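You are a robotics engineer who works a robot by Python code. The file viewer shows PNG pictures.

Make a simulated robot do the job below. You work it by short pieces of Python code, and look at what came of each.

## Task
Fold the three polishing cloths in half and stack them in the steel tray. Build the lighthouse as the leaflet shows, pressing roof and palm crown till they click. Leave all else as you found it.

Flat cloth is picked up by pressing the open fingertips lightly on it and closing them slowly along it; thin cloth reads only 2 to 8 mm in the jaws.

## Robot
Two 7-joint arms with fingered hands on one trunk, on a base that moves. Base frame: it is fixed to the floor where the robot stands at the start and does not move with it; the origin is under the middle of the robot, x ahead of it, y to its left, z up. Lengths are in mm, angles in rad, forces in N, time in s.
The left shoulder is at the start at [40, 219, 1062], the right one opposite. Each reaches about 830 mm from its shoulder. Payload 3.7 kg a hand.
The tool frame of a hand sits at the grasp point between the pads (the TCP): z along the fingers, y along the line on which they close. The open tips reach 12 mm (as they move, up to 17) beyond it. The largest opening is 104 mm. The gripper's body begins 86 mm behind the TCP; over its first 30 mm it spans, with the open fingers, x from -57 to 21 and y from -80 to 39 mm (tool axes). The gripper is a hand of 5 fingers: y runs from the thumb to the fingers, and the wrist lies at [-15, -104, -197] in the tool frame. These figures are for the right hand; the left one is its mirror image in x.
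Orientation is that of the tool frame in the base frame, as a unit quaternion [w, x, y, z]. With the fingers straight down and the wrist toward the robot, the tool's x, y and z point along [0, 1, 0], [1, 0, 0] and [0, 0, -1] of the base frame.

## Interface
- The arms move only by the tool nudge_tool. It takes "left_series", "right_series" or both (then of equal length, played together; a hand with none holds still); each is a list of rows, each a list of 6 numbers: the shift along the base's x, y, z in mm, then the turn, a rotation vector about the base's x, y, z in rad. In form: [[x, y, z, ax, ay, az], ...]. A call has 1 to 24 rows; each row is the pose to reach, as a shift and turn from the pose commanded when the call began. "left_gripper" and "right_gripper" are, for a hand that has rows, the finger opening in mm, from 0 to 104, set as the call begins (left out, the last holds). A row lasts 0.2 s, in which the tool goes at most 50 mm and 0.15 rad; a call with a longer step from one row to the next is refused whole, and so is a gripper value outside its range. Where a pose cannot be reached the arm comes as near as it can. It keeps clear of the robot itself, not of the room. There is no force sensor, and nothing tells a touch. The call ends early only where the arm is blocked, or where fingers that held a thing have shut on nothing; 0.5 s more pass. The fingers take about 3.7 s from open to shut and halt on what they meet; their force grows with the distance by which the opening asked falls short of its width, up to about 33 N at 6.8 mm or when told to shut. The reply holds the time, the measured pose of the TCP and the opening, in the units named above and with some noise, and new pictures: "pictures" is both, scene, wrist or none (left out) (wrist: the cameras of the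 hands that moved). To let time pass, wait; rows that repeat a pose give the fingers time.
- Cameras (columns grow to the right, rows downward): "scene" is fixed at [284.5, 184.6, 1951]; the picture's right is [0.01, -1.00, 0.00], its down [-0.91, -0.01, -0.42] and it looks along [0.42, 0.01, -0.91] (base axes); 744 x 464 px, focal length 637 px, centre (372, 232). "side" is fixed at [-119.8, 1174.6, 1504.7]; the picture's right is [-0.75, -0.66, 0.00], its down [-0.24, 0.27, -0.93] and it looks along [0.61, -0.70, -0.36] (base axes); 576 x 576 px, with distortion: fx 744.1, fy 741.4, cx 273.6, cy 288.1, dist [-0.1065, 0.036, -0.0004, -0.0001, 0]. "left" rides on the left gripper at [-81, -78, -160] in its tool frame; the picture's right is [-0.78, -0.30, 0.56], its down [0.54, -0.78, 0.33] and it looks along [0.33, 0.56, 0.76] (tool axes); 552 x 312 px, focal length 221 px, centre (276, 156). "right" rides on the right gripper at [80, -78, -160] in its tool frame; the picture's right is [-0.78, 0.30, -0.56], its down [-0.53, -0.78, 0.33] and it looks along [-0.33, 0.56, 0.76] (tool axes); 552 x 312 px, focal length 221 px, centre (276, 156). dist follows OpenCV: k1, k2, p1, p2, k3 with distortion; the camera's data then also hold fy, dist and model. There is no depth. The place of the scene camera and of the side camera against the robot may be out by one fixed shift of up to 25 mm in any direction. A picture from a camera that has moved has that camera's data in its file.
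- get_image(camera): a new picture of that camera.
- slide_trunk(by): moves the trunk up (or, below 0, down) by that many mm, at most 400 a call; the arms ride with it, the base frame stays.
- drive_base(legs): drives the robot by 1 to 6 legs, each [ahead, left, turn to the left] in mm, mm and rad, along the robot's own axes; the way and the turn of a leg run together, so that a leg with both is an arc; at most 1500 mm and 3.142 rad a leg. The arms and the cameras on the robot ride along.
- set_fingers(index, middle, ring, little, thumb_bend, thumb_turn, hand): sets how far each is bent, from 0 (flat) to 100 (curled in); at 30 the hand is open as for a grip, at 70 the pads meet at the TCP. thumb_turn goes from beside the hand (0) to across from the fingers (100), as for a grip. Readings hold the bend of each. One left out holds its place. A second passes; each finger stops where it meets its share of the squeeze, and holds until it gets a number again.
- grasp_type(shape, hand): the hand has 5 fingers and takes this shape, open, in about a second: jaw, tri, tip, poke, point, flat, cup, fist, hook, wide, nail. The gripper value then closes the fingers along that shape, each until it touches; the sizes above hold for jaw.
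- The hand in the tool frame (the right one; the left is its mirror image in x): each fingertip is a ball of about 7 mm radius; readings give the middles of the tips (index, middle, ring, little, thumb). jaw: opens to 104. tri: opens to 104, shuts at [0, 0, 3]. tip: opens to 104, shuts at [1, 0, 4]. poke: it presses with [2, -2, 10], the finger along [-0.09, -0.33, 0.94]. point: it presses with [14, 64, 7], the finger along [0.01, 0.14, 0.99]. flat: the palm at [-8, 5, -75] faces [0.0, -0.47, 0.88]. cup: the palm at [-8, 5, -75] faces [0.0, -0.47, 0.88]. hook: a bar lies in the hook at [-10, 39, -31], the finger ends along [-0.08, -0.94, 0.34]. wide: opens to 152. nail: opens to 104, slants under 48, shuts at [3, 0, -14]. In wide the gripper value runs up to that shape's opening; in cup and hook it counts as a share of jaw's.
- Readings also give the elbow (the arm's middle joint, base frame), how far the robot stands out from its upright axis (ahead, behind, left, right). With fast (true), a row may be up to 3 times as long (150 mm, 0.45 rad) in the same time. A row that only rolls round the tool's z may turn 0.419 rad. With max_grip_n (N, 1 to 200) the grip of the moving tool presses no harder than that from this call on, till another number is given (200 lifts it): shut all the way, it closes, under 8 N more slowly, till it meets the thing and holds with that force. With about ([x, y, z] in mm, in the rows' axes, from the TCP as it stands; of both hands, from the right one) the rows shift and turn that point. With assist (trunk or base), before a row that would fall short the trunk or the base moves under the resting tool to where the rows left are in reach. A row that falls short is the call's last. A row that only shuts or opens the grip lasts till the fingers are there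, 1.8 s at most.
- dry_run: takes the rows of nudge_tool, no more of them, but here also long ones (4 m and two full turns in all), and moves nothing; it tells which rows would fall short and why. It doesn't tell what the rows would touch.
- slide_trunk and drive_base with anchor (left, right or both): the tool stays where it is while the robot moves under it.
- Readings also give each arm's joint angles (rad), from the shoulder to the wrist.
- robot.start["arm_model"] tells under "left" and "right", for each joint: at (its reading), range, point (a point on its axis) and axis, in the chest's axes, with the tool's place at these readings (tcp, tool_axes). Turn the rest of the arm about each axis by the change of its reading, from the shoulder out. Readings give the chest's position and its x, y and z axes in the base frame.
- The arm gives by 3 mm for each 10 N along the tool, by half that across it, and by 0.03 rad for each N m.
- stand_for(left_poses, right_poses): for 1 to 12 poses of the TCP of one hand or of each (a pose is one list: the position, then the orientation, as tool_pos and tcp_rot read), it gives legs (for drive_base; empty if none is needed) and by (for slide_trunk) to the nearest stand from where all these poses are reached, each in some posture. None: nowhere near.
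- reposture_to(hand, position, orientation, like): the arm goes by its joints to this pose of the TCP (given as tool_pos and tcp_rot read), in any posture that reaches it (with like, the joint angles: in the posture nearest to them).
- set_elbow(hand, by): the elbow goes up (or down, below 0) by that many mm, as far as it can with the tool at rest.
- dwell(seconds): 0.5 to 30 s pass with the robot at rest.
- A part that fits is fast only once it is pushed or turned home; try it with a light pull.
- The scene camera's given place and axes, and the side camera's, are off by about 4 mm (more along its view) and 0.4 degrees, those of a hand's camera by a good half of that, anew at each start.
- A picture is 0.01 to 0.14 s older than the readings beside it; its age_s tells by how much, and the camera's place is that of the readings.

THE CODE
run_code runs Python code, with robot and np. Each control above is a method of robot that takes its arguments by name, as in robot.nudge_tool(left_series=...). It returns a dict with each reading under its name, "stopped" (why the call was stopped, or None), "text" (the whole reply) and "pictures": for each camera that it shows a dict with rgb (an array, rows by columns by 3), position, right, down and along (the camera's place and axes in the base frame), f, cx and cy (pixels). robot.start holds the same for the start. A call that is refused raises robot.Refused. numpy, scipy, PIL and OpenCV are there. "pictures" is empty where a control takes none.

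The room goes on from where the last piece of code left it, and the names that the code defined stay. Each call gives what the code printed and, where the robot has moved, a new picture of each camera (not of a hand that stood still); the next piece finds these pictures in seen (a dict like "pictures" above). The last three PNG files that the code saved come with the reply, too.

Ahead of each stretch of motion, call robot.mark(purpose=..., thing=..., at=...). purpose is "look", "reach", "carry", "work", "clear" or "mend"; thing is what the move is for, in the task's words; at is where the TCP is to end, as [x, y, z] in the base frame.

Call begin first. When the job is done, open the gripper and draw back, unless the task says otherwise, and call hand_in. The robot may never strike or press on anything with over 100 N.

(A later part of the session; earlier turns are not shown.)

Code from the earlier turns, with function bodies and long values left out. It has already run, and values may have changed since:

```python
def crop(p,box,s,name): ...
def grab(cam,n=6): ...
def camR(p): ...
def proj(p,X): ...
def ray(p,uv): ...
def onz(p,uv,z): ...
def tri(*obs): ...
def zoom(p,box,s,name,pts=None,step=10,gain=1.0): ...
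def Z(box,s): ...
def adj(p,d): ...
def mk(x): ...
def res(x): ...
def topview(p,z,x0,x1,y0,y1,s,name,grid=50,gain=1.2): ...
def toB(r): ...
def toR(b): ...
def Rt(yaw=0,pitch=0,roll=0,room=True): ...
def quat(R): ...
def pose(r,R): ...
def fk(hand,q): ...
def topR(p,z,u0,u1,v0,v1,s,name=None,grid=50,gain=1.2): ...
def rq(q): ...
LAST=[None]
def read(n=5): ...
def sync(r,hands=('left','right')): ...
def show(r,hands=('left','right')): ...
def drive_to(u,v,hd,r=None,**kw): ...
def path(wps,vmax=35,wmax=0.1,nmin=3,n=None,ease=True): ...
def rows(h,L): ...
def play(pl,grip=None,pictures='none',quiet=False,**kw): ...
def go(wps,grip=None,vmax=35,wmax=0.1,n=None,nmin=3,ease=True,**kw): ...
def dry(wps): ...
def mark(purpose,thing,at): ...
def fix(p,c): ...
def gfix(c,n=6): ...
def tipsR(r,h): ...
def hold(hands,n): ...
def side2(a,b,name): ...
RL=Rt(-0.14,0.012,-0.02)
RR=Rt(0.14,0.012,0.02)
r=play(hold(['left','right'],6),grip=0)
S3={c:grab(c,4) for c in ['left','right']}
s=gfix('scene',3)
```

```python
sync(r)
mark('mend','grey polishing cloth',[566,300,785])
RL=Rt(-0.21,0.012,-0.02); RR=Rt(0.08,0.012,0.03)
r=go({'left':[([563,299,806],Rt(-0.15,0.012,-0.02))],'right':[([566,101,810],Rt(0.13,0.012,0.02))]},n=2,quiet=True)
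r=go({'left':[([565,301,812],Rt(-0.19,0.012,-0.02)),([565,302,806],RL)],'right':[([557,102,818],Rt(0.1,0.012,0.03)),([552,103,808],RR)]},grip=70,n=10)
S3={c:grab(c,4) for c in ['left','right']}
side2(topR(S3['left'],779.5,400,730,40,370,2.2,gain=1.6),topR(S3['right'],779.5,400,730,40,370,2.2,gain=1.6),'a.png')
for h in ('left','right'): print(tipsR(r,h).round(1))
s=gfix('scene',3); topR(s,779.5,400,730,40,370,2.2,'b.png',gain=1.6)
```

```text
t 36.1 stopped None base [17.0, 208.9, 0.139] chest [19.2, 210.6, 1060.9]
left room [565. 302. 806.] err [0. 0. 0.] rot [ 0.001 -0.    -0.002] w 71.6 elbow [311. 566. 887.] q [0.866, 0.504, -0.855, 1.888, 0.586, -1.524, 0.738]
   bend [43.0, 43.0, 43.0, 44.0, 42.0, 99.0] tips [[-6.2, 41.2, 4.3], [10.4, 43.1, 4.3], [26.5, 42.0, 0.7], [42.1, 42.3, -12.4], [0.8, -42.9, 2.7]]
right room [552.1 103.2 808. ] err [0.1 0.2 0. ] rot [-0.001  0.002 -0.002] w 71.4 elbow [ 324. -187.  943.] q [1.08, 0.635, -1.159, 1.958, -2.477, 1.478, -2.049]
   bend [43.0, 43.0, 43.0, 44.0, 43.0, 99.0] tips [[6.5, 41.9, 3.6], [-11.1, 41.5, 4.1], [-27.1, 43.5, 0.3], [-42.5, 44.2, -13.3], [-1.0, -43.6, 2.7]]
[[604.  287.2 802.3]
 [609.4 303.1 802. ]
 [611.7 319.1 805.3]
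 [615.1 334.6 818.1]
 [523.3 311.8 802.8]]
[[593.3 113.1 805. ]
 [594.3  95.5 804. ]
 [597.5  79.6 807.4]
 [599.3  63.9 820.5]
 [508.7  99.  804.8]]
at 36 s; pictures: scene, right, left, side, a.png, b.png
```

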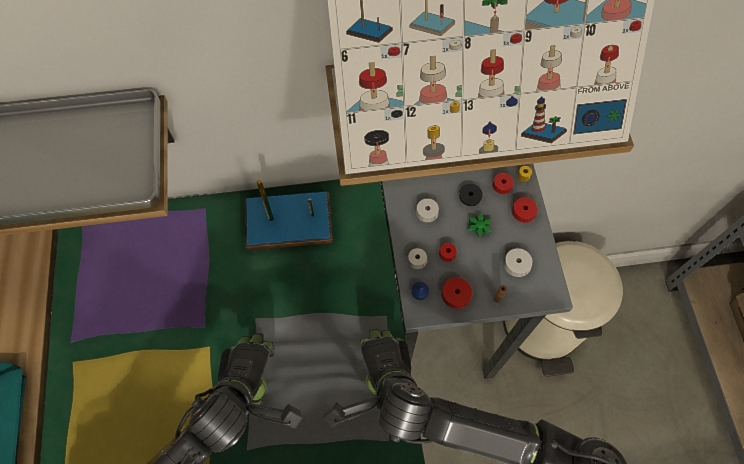

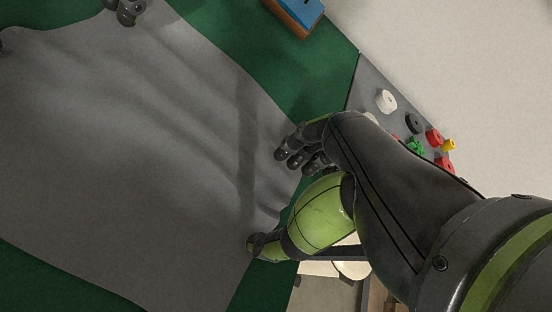

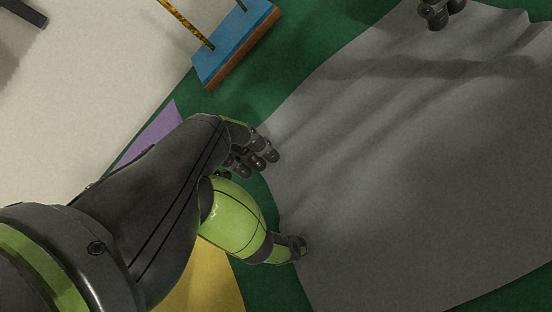

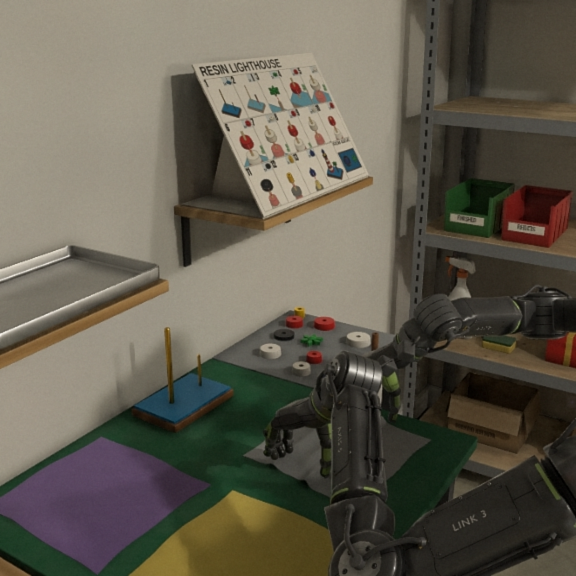

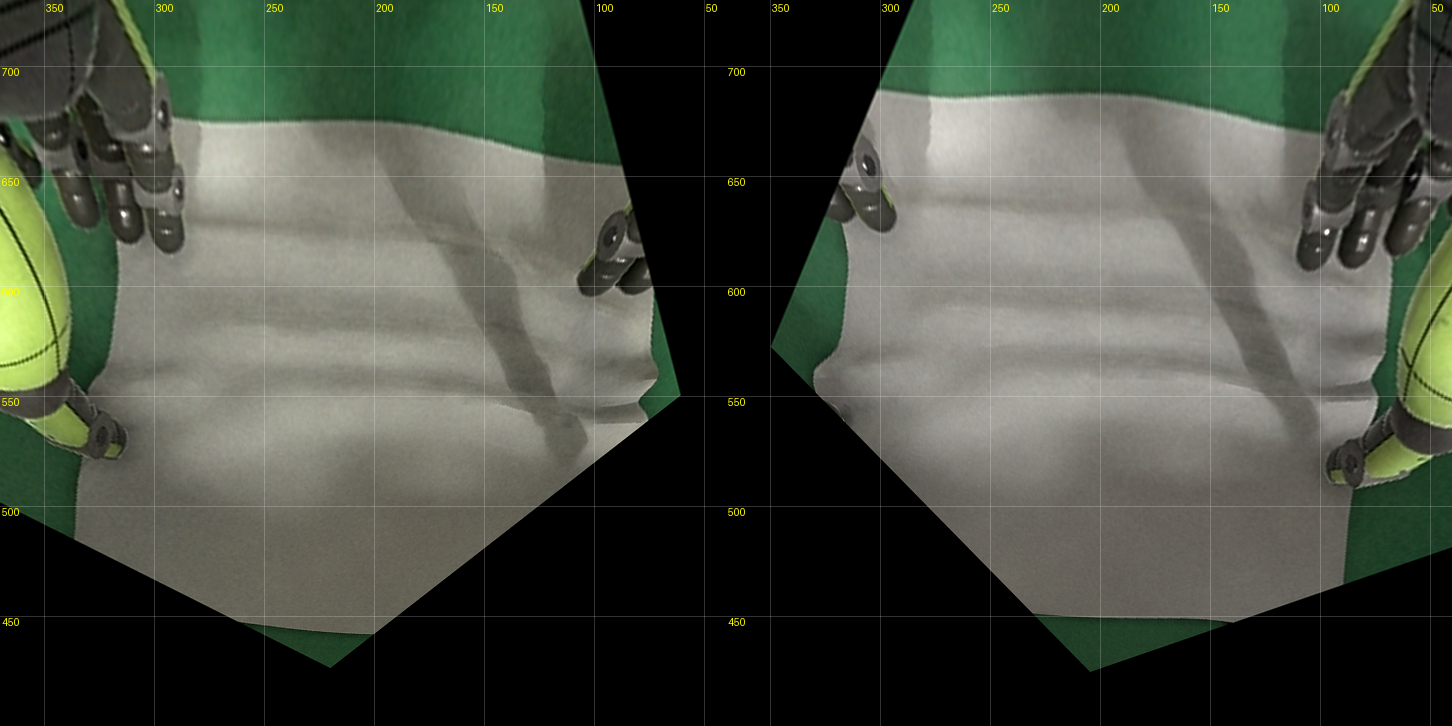

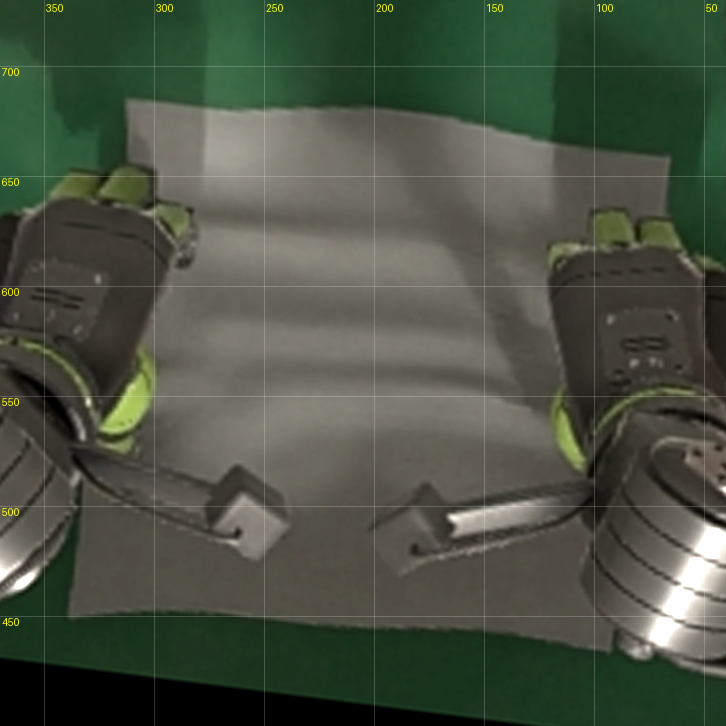

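```python
mark('work','grey polishing cloth',[563.5,299,786])
r=go({'left':[([563.5,299,785.8],RL)],'right':[([552.5,103,787.2],RR)]},n=3)
r=play(hold(['left','right'],4),grip=44)
def lookcloth(u0,v0):
    S3={c:grab(c,3) for c in ['left','right']}
    side2(topR(S3['left'],779.5,u0,u0+330,v0,v0+330,2.2,gain=1.6),topR(S3['right'],779.5,u0,u0+330,v0,v0+330,2.2,gain=1.6),'a.png')
    for h in ('left','right'): print(tipsR(LAST[0],h).round(1).tolist())
    s=gfix('scene',3); topR(s,779.5,u0,u0+330,v0,v0+330,2.2,'b.png',gain=1.6)
lookcloth(400,40)
```

```text
t 37.0 stopped None base [17.0, 208.9, 0.139] chest [17.5, 210.4, 1061.0]
left room [563.2 298.7 789.3] err [-0.3 -0.3  3.5] rot [ 0.001 -0.    -0.002] w 71.2 elbow [305. 564. 879.] q [0.834, 0.499, -0.871, 1.874, 0.553, -1.487, 0.742]
   bend [43.0, 43.0, 43.0, 44.0, 42.0, 100.0] tips [[-6.2, 41.2, 4.3], [10.9, 42.6, 3.2], [26.5, 42.0, 0.7], [42.1, 42.3, -12.4], [2.3, -42.3, 3.7]]
right room [552.6 103.3 790.6] err [0.1 0.3 3.4] rot [-0.    -0.003 -0.001] w 71.2 elbow [ 321. -186.  936.] q [1.049, 0.637, -1.18, 1.941, -2.515, 1.436, -2.044]
   bend [43.0, 43.0, 43.0, 44.0, 43.0, 99.0] tips [[6.5, 41.9, 3.6], [-11.1, 41.5, 4.1], [-27.1, 43.5, 0.3], [-42.5, 44.2, -13.3], [-1.0, -43.6, 2.7]]
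STOPPED time: 38.9
left_tool_pos: [517.9, 373.0, 789.7]
left_tcp_rot: [0.014, 0.733, 0.68, -0.002]
left_width: 51.7
left_shape: jaw
left_bend: [53.0, 48.0, 53.0, 53.0, 50.0, 100.0]
left_fingertips: [[-6.0, 30.3, 4.1], [10.7, 35.3, 3.8], [27.7, 30.1, 0.4], [42.3, 31.1, -12.0], [0.3, -35.1, 2.6]]
left_joint angles: [0.834, 0.499, -0.871, 1.88, 0.55, -1.487, 0.745]
left_elbow: [224.9, 601.0, 878.9]
right_tool_pos: [535.2, 178.8, 790.6]
right_tcp_rot: [-0.004, 0.626, 0.78, 0.017]
right_width: 19.9
right_shape: jaw
right_bend: [66.0, 63.0, 66.0, 66.0, 63.0, 100.0]
right_fingertips: [[4.7, 13.3, 3.3], [-11.
t 38.9 stopped stopped in row 4 (left hand): the held thing left the tool; the commanded pose is now the measured one base [17.0, 208.9, 0.139] chest [18.9, 210.6, 1060.6]
left room [564.3 298.2 789.7] err [ 0.8 -0.8  3.9] rot [-0.003 -0.005 -0.003] w 51.7 elbow [305. 564. 879.] q [0.834, 0.499, -0.871, 1.88, 0.55, -1.487, 0.745]
   bend [53.0, 48.0, 53.0, 53.0, 50.0, 100.0] tips [[-6.0, 30.3, 4.1], [10.7, 35.3, 3.8], [27.7, 30.1, 0.4], [42.3, 31.1, -12.0], [0.3, -35.1, 2.6]]
right room [554.7 103.5 790.6] err [2.2 0.5 3.4] rot [-0.002 -0.01   0.   ] w 19.9 elbow [ 321. -186.  936.] q [1.051, 0.635, -1.182, 1.941, -2.52, 1.433, -2.044]
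   bend [66.0, 63.0, 66.0, 66.0, 63.0, 100.0] tips [[4.7, 13.3, 3.3], [-11.2, 16.9, 3.5], [-27.0, 12.0, 0.6], [-42.2, 14.0, -11.7], [0.1, -11.8, 1.1]]
[[592.7, 285.8, 786.3], [601.1, 301.1, 786.3], [599.6, 318.9, 789.2], [603.5, 333.3, 801.3], [530.1, 305.8, 786.5]]
[[567.6, 109.3, 787.7], [572.5, 93.8, 787.2], [568.8, 77.5, 789.5], [571.8, 62.2, 801.4], [543.0, 102.7, 789.2]]
at 39 s; pictures: scene, right, left, side, a.png, b.png
```

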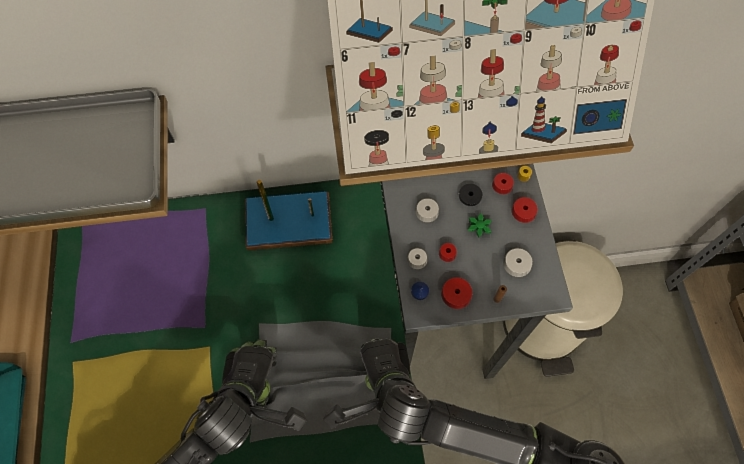

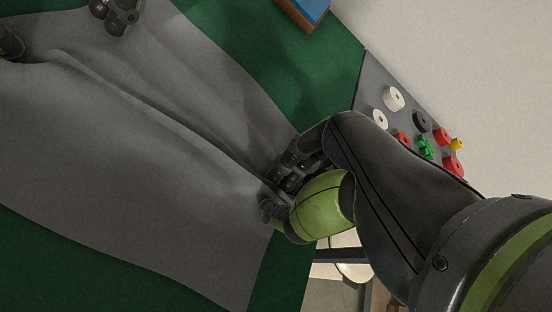

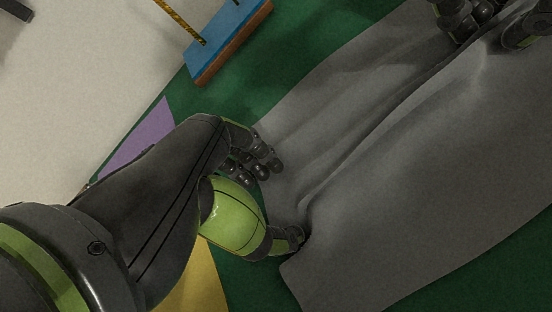

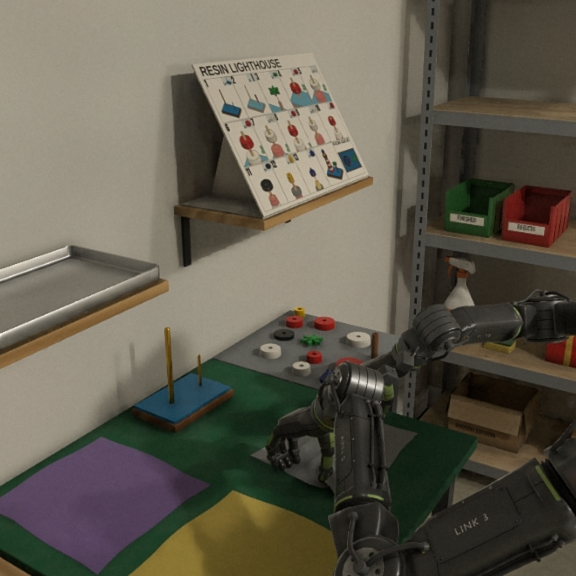

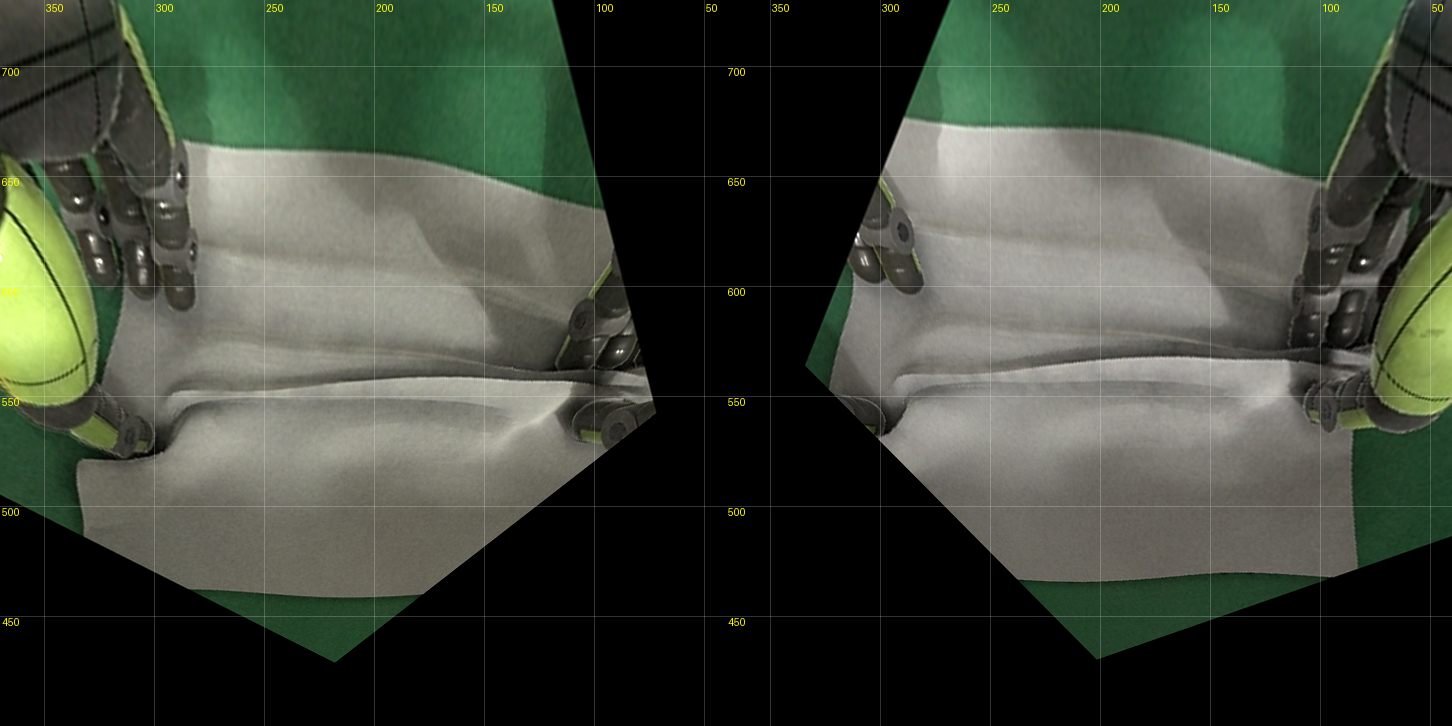

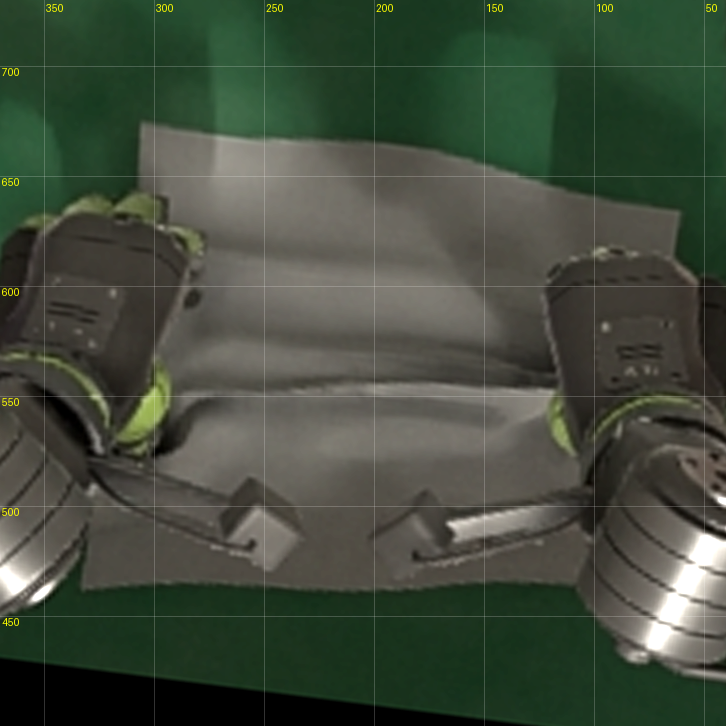

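```python
sync(r)
mark('work','grey polishing cloth',[564,298,787])
r=play({'left':[(toB([564,298.3,787.0]),RL)]*8,'right':[(toB([554,103.4,788.4]),RR)]*8},grip=0)
lookcloth(400,40)
```

```text
t 41.6 stopped None base [17.0, 208.9, 0.139] chest [16.7, 210.8, 1060.8]
left room [561.1 298.4 789.3] err [-2.9  0.1  2.3] rot [-0.     0.004 -0.003] w 44.7 elbow [305. 563. 879.] q [0.834, 0.497, -0.871, 1.876, 0.557, -1.494, 0.742]
   bend [53.0, 53.0, 53.0, 53.0, 52.0, 100.0] tips [[-5.6, 28.2, 4.4], [10.9, 29.2, 4.2], [27.7, 30.1, 0.4], [42.3, 31.1, -12.0], [-0.2, -30.6, 3.3]]
right room [552.5 105.  790.3] err [-1.5  1.6  1.9] rot [ 0.001 -0.004  0.002] w 4.4 elbow [ 322. -186.  935.] q [1.051, 0.635, -1.182, 1.937, -2.513, 1.429, -2.046]
   bend [68.0, 68.0, 71.0, 71.0, 68.0, 100.0] tips [[4.7, 10.7, 4.7], [-13.1, 10.0, 3.5], [-27.8, 5.3, 0.7], [-41.7, 6.5, -12.2], [-0.2, -4.0, 0.4]]
[[587.5, 286.8, 785.2], [591.9, 302.7, 785.1], [596.4, 319.1, 788.6], [600.4, 333.4, 800.7], [531.1, 304.6, 785.8]]
[[562.8, 110.7, 785.9], [563.6, 92.9, 786.6], [560.1, 77.8, 788.8], [562.2, 63.6, 801.3], [548.5, 104.5, 789.8]]
at 42 s; pictures: scene, right, side, a.png, b.png
```

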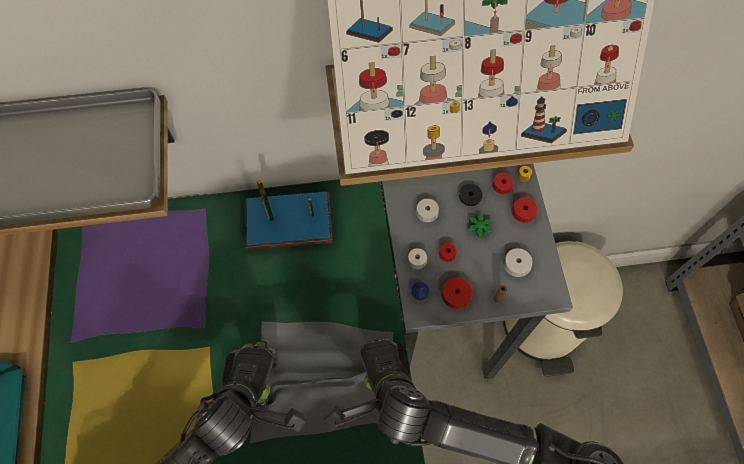

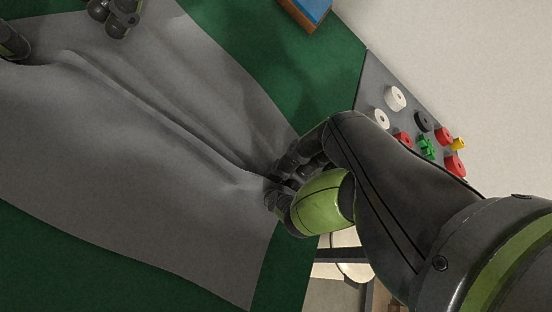

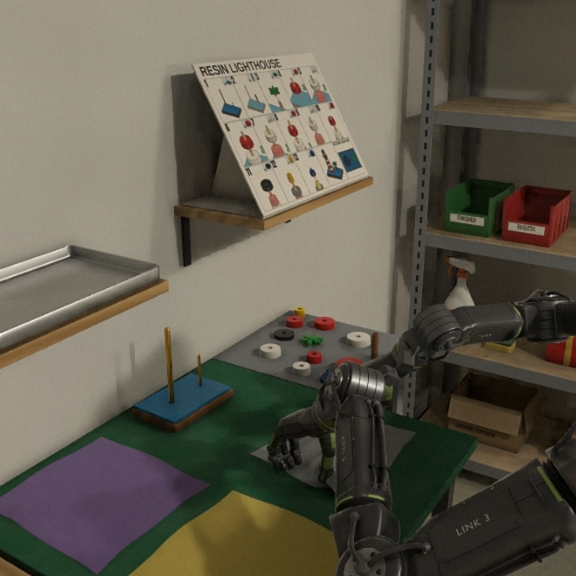

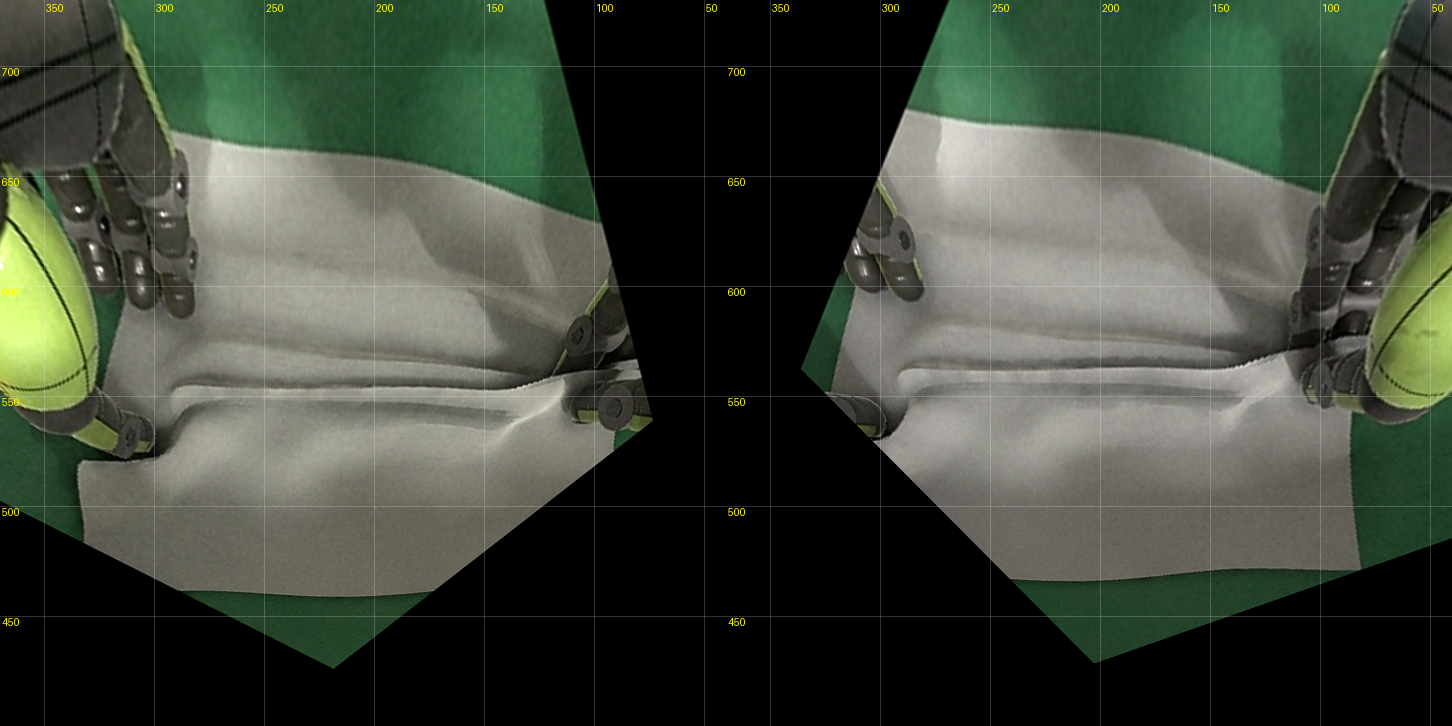

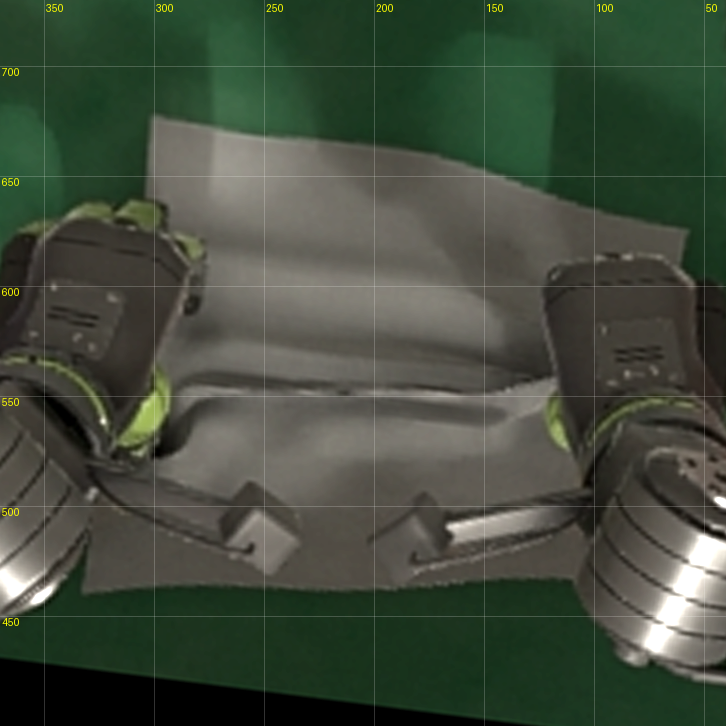

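```python
mark('work','grey polishing cloth',[563,298,787.5])
r=play({'left':[(toB([563,298.3,787.4]),RL)]*7},grip=0)
lookcloth(400,40)
```

```text
t 43.1 stopped None base [17.0, 208.9, 0.139] chest [16.8, 210.9, 1060.8]
left room [559.9 298.7 789.3] err [-3.1  0.4  1.9] rot [-0.     0.004 -0.003] w 44.1 elbow [305. 564. 879.] q [0.833, 0.499, -0.871, 1.881, 0.557, -1.496, 0.744]
   bend [53.0, 53.0, 53.0, 53.0, 54.0, 100.0] tips [[-5.6, 28.2, 4.4], [10.9, 29.2, 4.2], [27.7, 30.1, 0.4], [42.3, 31.1, -12.0], [-0.6, -29.8, 3.1]]
[[586.3, 287.2, 785.2], [590.8, 303.1, 785.1], [595.2, 319.4, 788.6], [599.2, 333.7, 800.7], [530.7, 304.4, 786.0]]
[[562.9, 110.8, 785.9], [563.6, 93.0, 786.6], [558.8, 77.7, 788.9], [562.2, 63.7, 801.3], [548.5, 104.6, 789.8]]
at 43 s; pictures: scene, side, a.png, b.png
```

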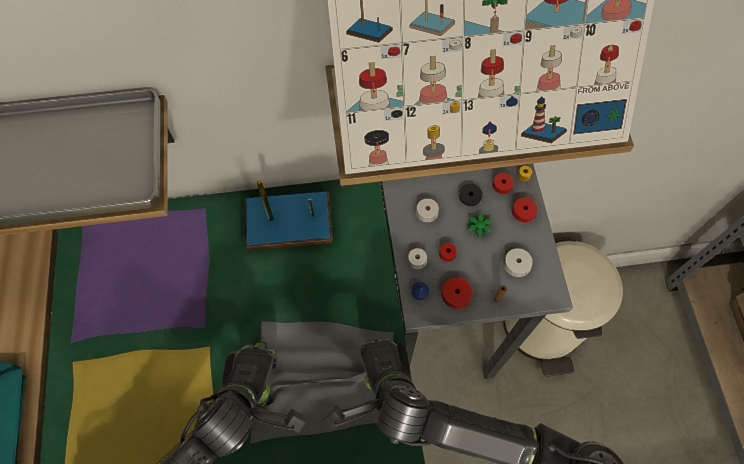

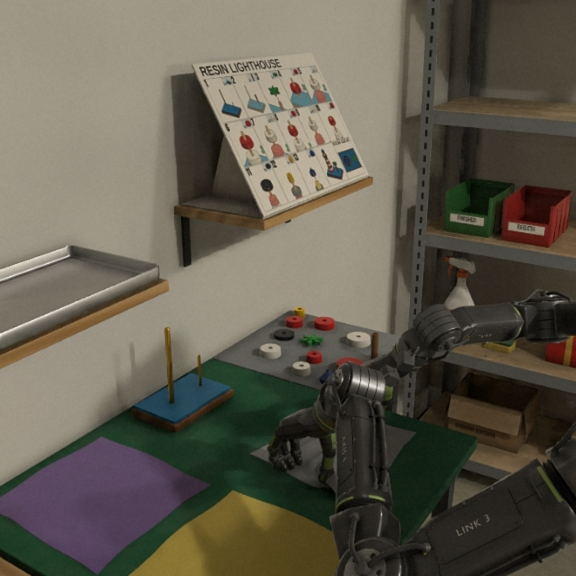

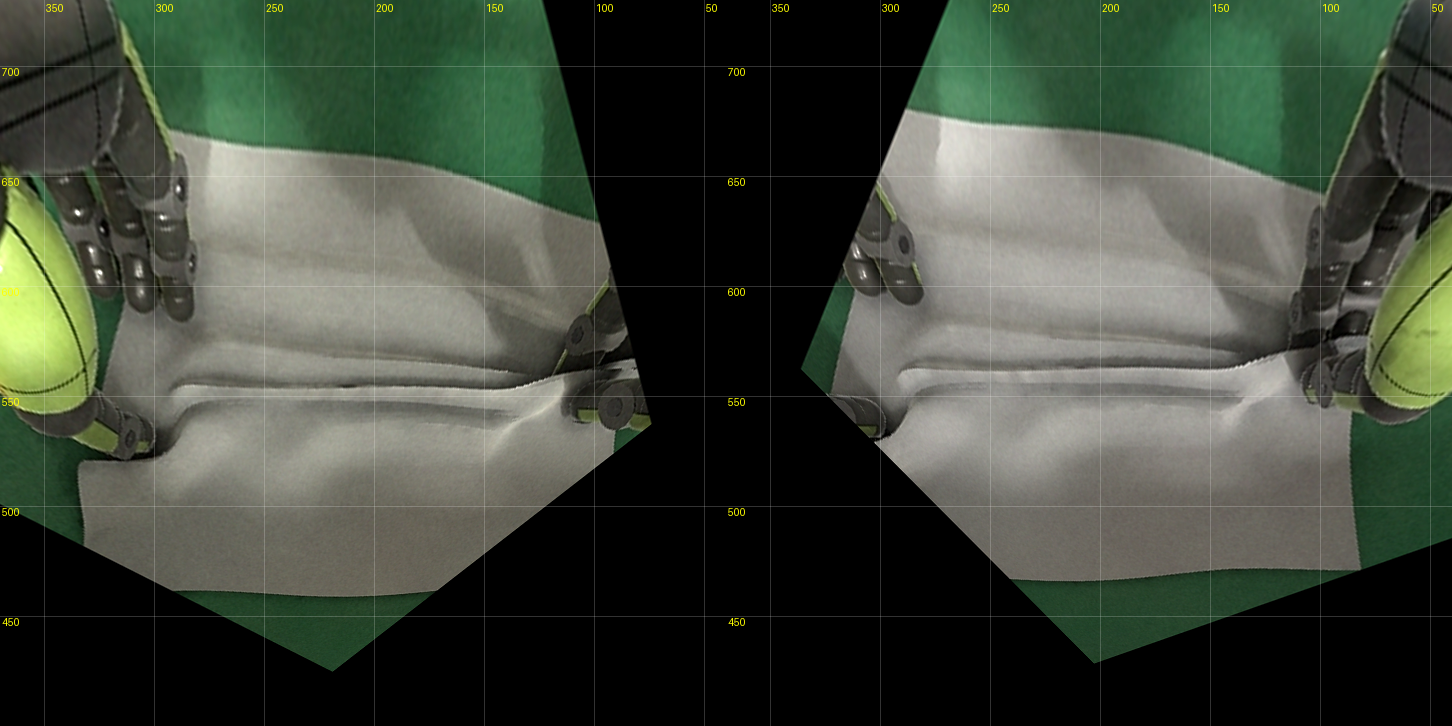

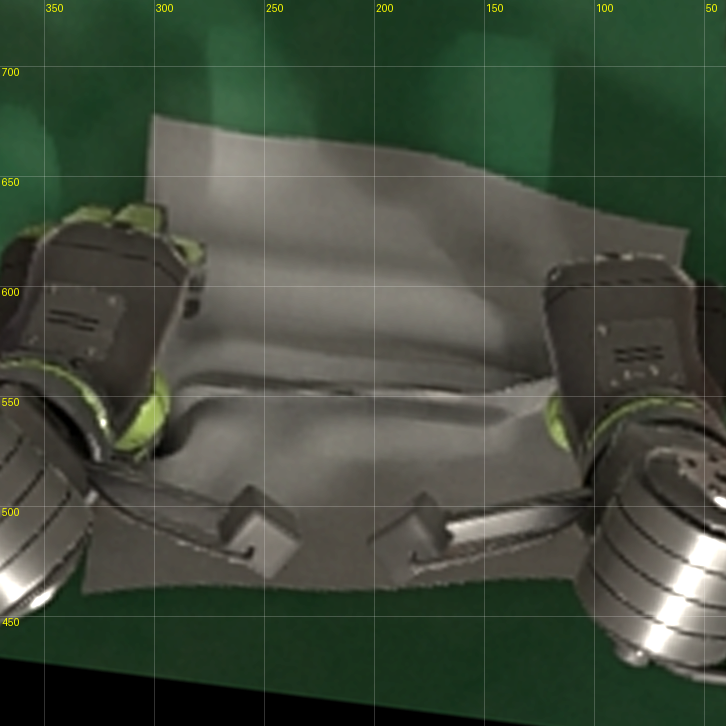

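```python
S3={c:grab(c,6) for c in ['left','right']}
zoom(S3['left'],(240,140,400,300),7,'a.png',gain=2.4); zoom(S3['right'],(0,0,180,130),7,'b.png',gain=2.4); zoom(S3['left'],(400,0,552,130),7,'c.png',gain=2.4)
```

```text
at 43 s; pictures: a.png, b.png, c.png
```

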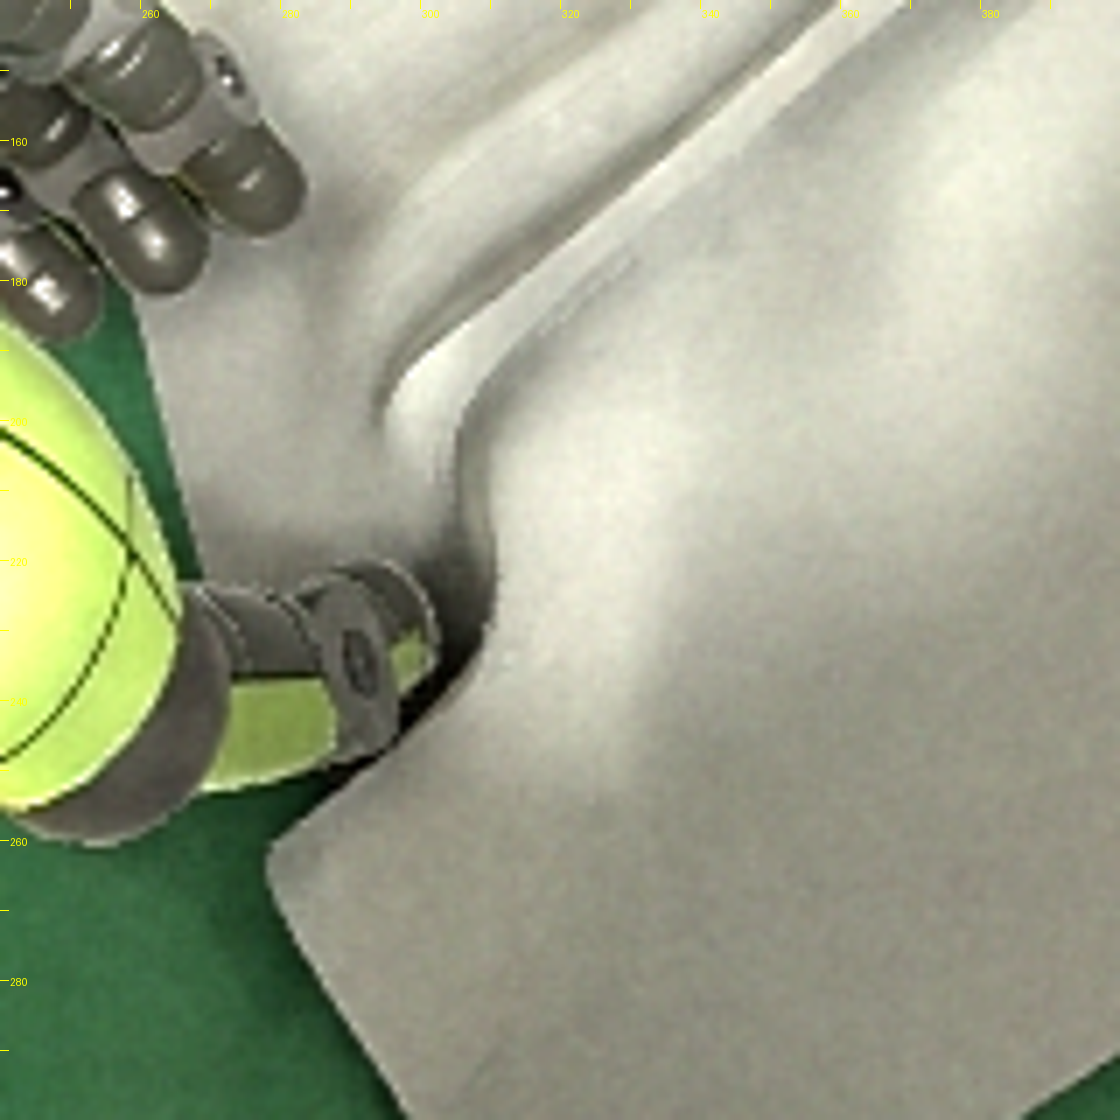

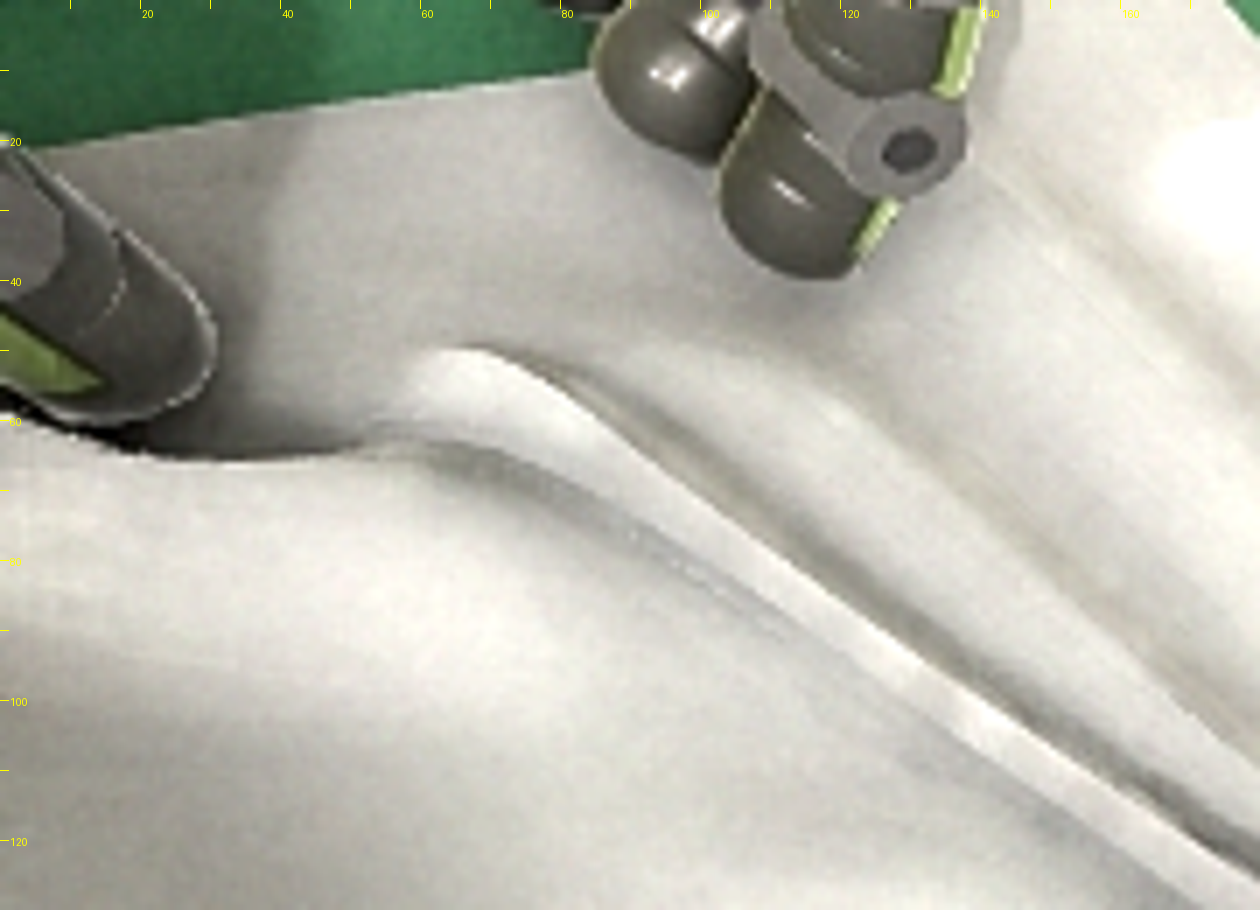

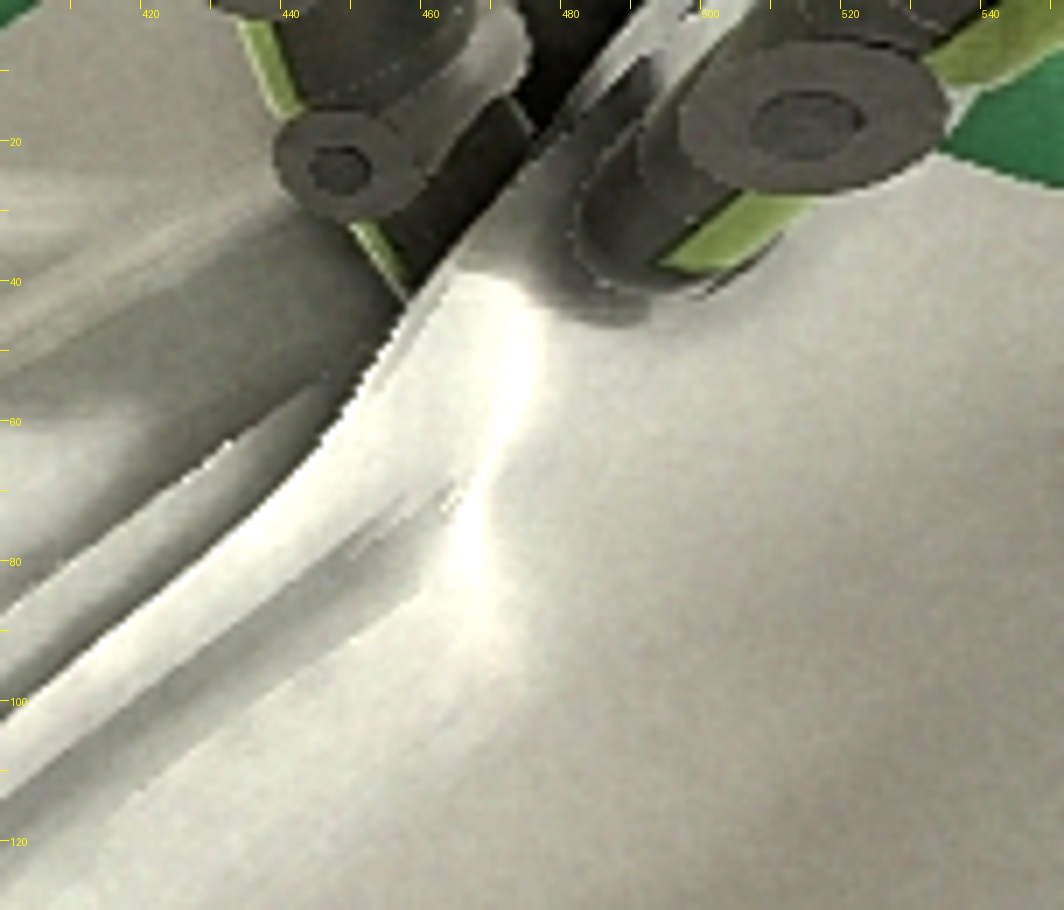

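```python
mark('mend','grey polishing cloth',[556,299,822])
r=go({'left':[([561,298.5,805],RL),([556,299,822],RL)]},grip=66,n=4,ease=False)
lookcloth(400,40)
```

```text
t 44.3 stopped None base [17.0, 208.8, 0.139] chest [18.0, 210.8, 1060.7]
left room [554.9 299.2 820.2] err [-1.1  0.2 -1.8] rot [ 0.002  0.001 -0.   ] w 65.7 elbow [314. 564. 889.] q [0.878, 0.497, -0.841, 1.93, 0.599, -1.58, 0.754]
   bend [45.0, 45.0, 44.0, 44.0, 45.0, 99.0] tips [[-5.2, 39.6, 4.0], [11.0, 39.9, 4.3], [27.6, 41.1, 0.9], [42.4, 42.2, -12.4], [-0.4, -40.7, 2.8]]
[[592.6, 285.8, 816.7], [596.3, 301.6, 816.1], [600.9, 317.6, 819.2], [605.0, 332.1, 832.3], [515.1, 307.2, 817.0]]
[[562.4, 111.0, 787.4], [563.7, 92.8, 785.8], [559.3, 76.7, 789.0], [562.8, 62.6, 801.4], [548.6, 104.8, 789.7]]
at 44 s; pictures: scene, left, side, a.png, b.png
```

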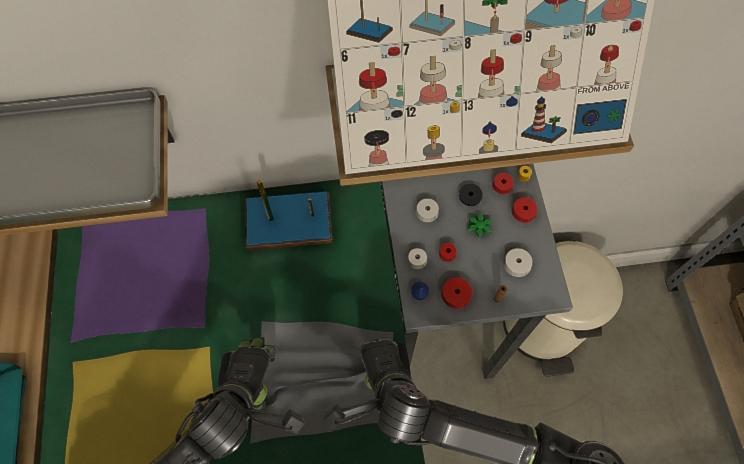

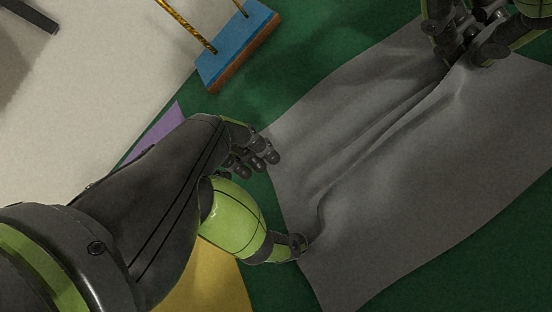

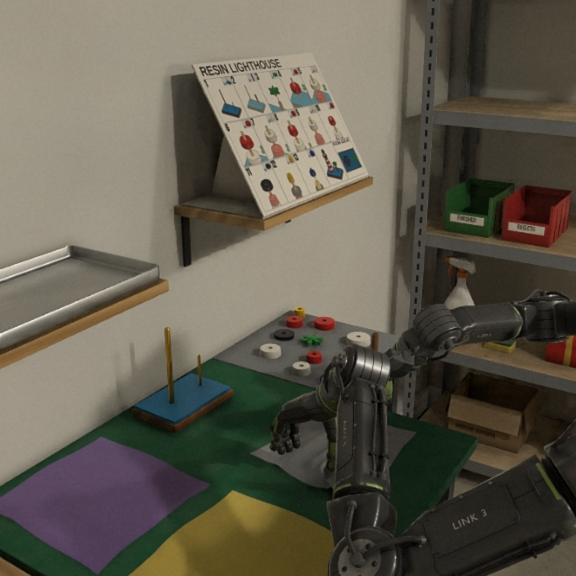

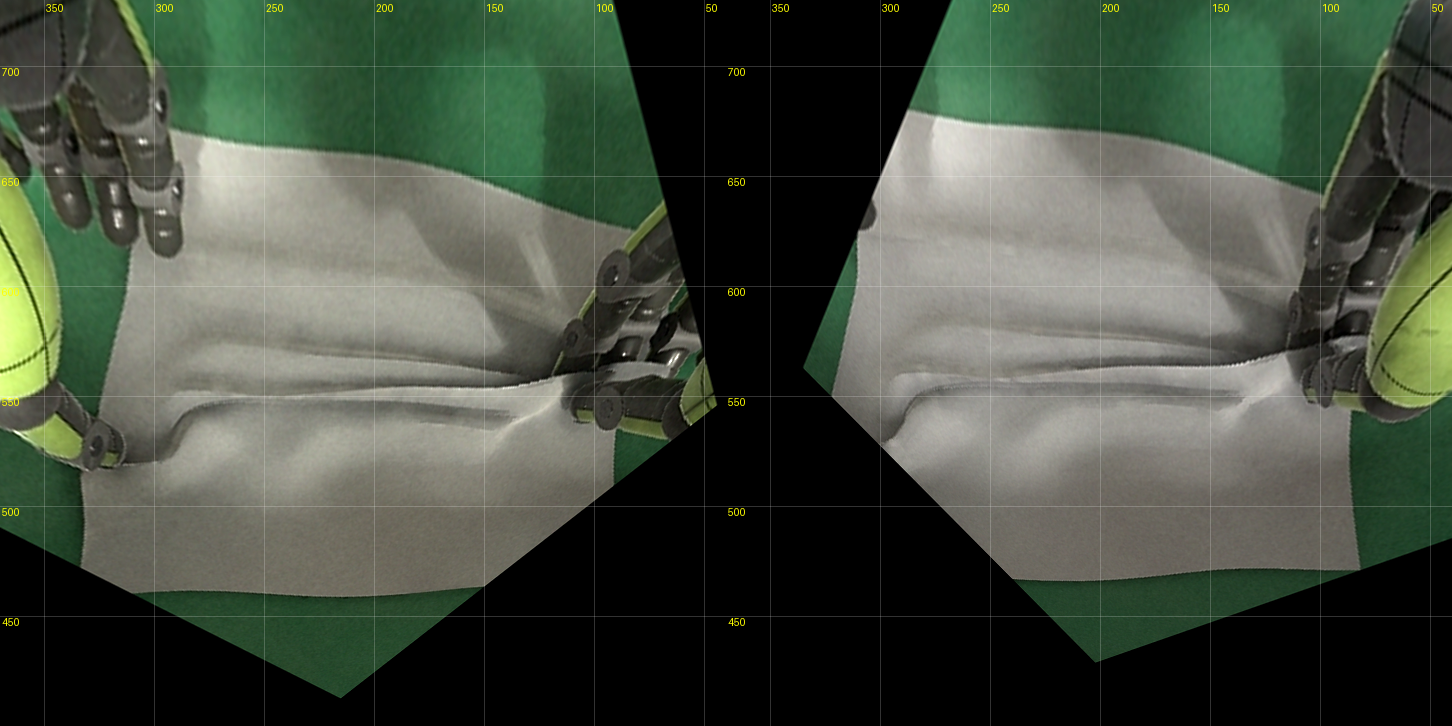

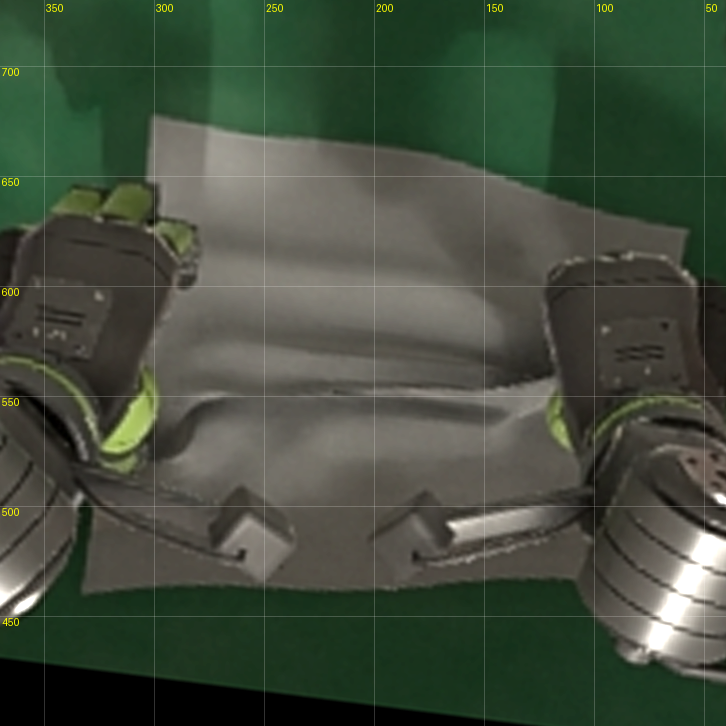

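```python
mark('mend','grey polishing cloth',[562,268,786])
RL=Rt(-0.22,0.012,-0.04); RR=Rt(0.12,0.012,0.18)
r=go({'left':[([562,280,820],RL),([562.5,268,808],RL),([562.5,268,786.4],RL)],'right':[([553,105,793],Rt(0.1,0.012,0.13)),([553,105,795],RR),([553,105,795],RR)]},grip={'left':78,'right':None},n=7)
if not r['stopped']:
    r=play(hold(['left'],12),grip=0)
lookcloth(400,40)
```

```text
t 46.1 stopped None base [17.0, 208.9, 0.139] chest [18.5, 210.1, 1060.7]
left room [561.6 267.4 788.2] err [-0.9 -0.6  1.8] rot [ 0.006  0.005 -0.   ] w 77.1 elbow [316. 541. 875.] q [0.846, 0.421, -0.894, 1.845, 0.524, -1.51, 0.766]
   bend [40.0, 40.0, 40.0, 42.0, 40.0, 99.0] tips [[-6.2, 45.2, 3.3], [10.5, 45.5, 2.5], [26.9, 46.5, 0.9], [42.4, 45.2, -13.1], [-0.2, -46.3, 2.7]]
right room [552.1 105.  793.7] err [-0.9 -0.  -1.3] rot [-0.     0.004 -0.002] w 1.7 elbow [ 305. -205.  933.] q [1.005, 0.707, -1.115, 1.944, -2.41, 1.281, -2.073]
   bend [67.0, 68.0, 71.0, 71.0, 70.0, 100.0] tips [[6.2, 10.5, 5.0], [-10.5, 10.2, 3.7], [-27.8, 2.7, 0.0], [-43.7, 5.1, -12.2], [1.1, -4.4, 0.7]]
t 50.4 stopped None base [17.0, 208.9, 0.139] chest [17.6, 209.4, 1060.9]
left room [561.2 264.5 790.5] err [-1.3 -3.5  4.1] rot [-0.004 -0.005 -0.004] w 4.4 elbow [314. 541. 874.] q [0.845, 0.421, -0.892, 1.852, 0.522, -1.501, 0.77]
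   bend [68.0, 70.0, 71.0, 45.0, 66.0, 100.0] tips [[-7.6, 4.1, 4.1], [11.1, 9.7, 0.7], [28.5, 0.9, 1.6], [43.2, 40.0, -11.6], [1.1, -8.0, 0.6]]
[[563.6, 256.0, 786.8], [573.2, 273.1, 789.5], [568.5, 292.0, 787.7], [609.7, 298.2, 800.9], [553.7, 267.3, 789.7]]
[[561.3, 112.7, 790.7], [562.9, 96.1, 789.0], [557.5, 77.7, 789.4], [561.9, 60.2, 798.6], [547.1, 105.2, 793.9]]
at 50 s; pictures: scene, right, left, side, a.png, b.png
```

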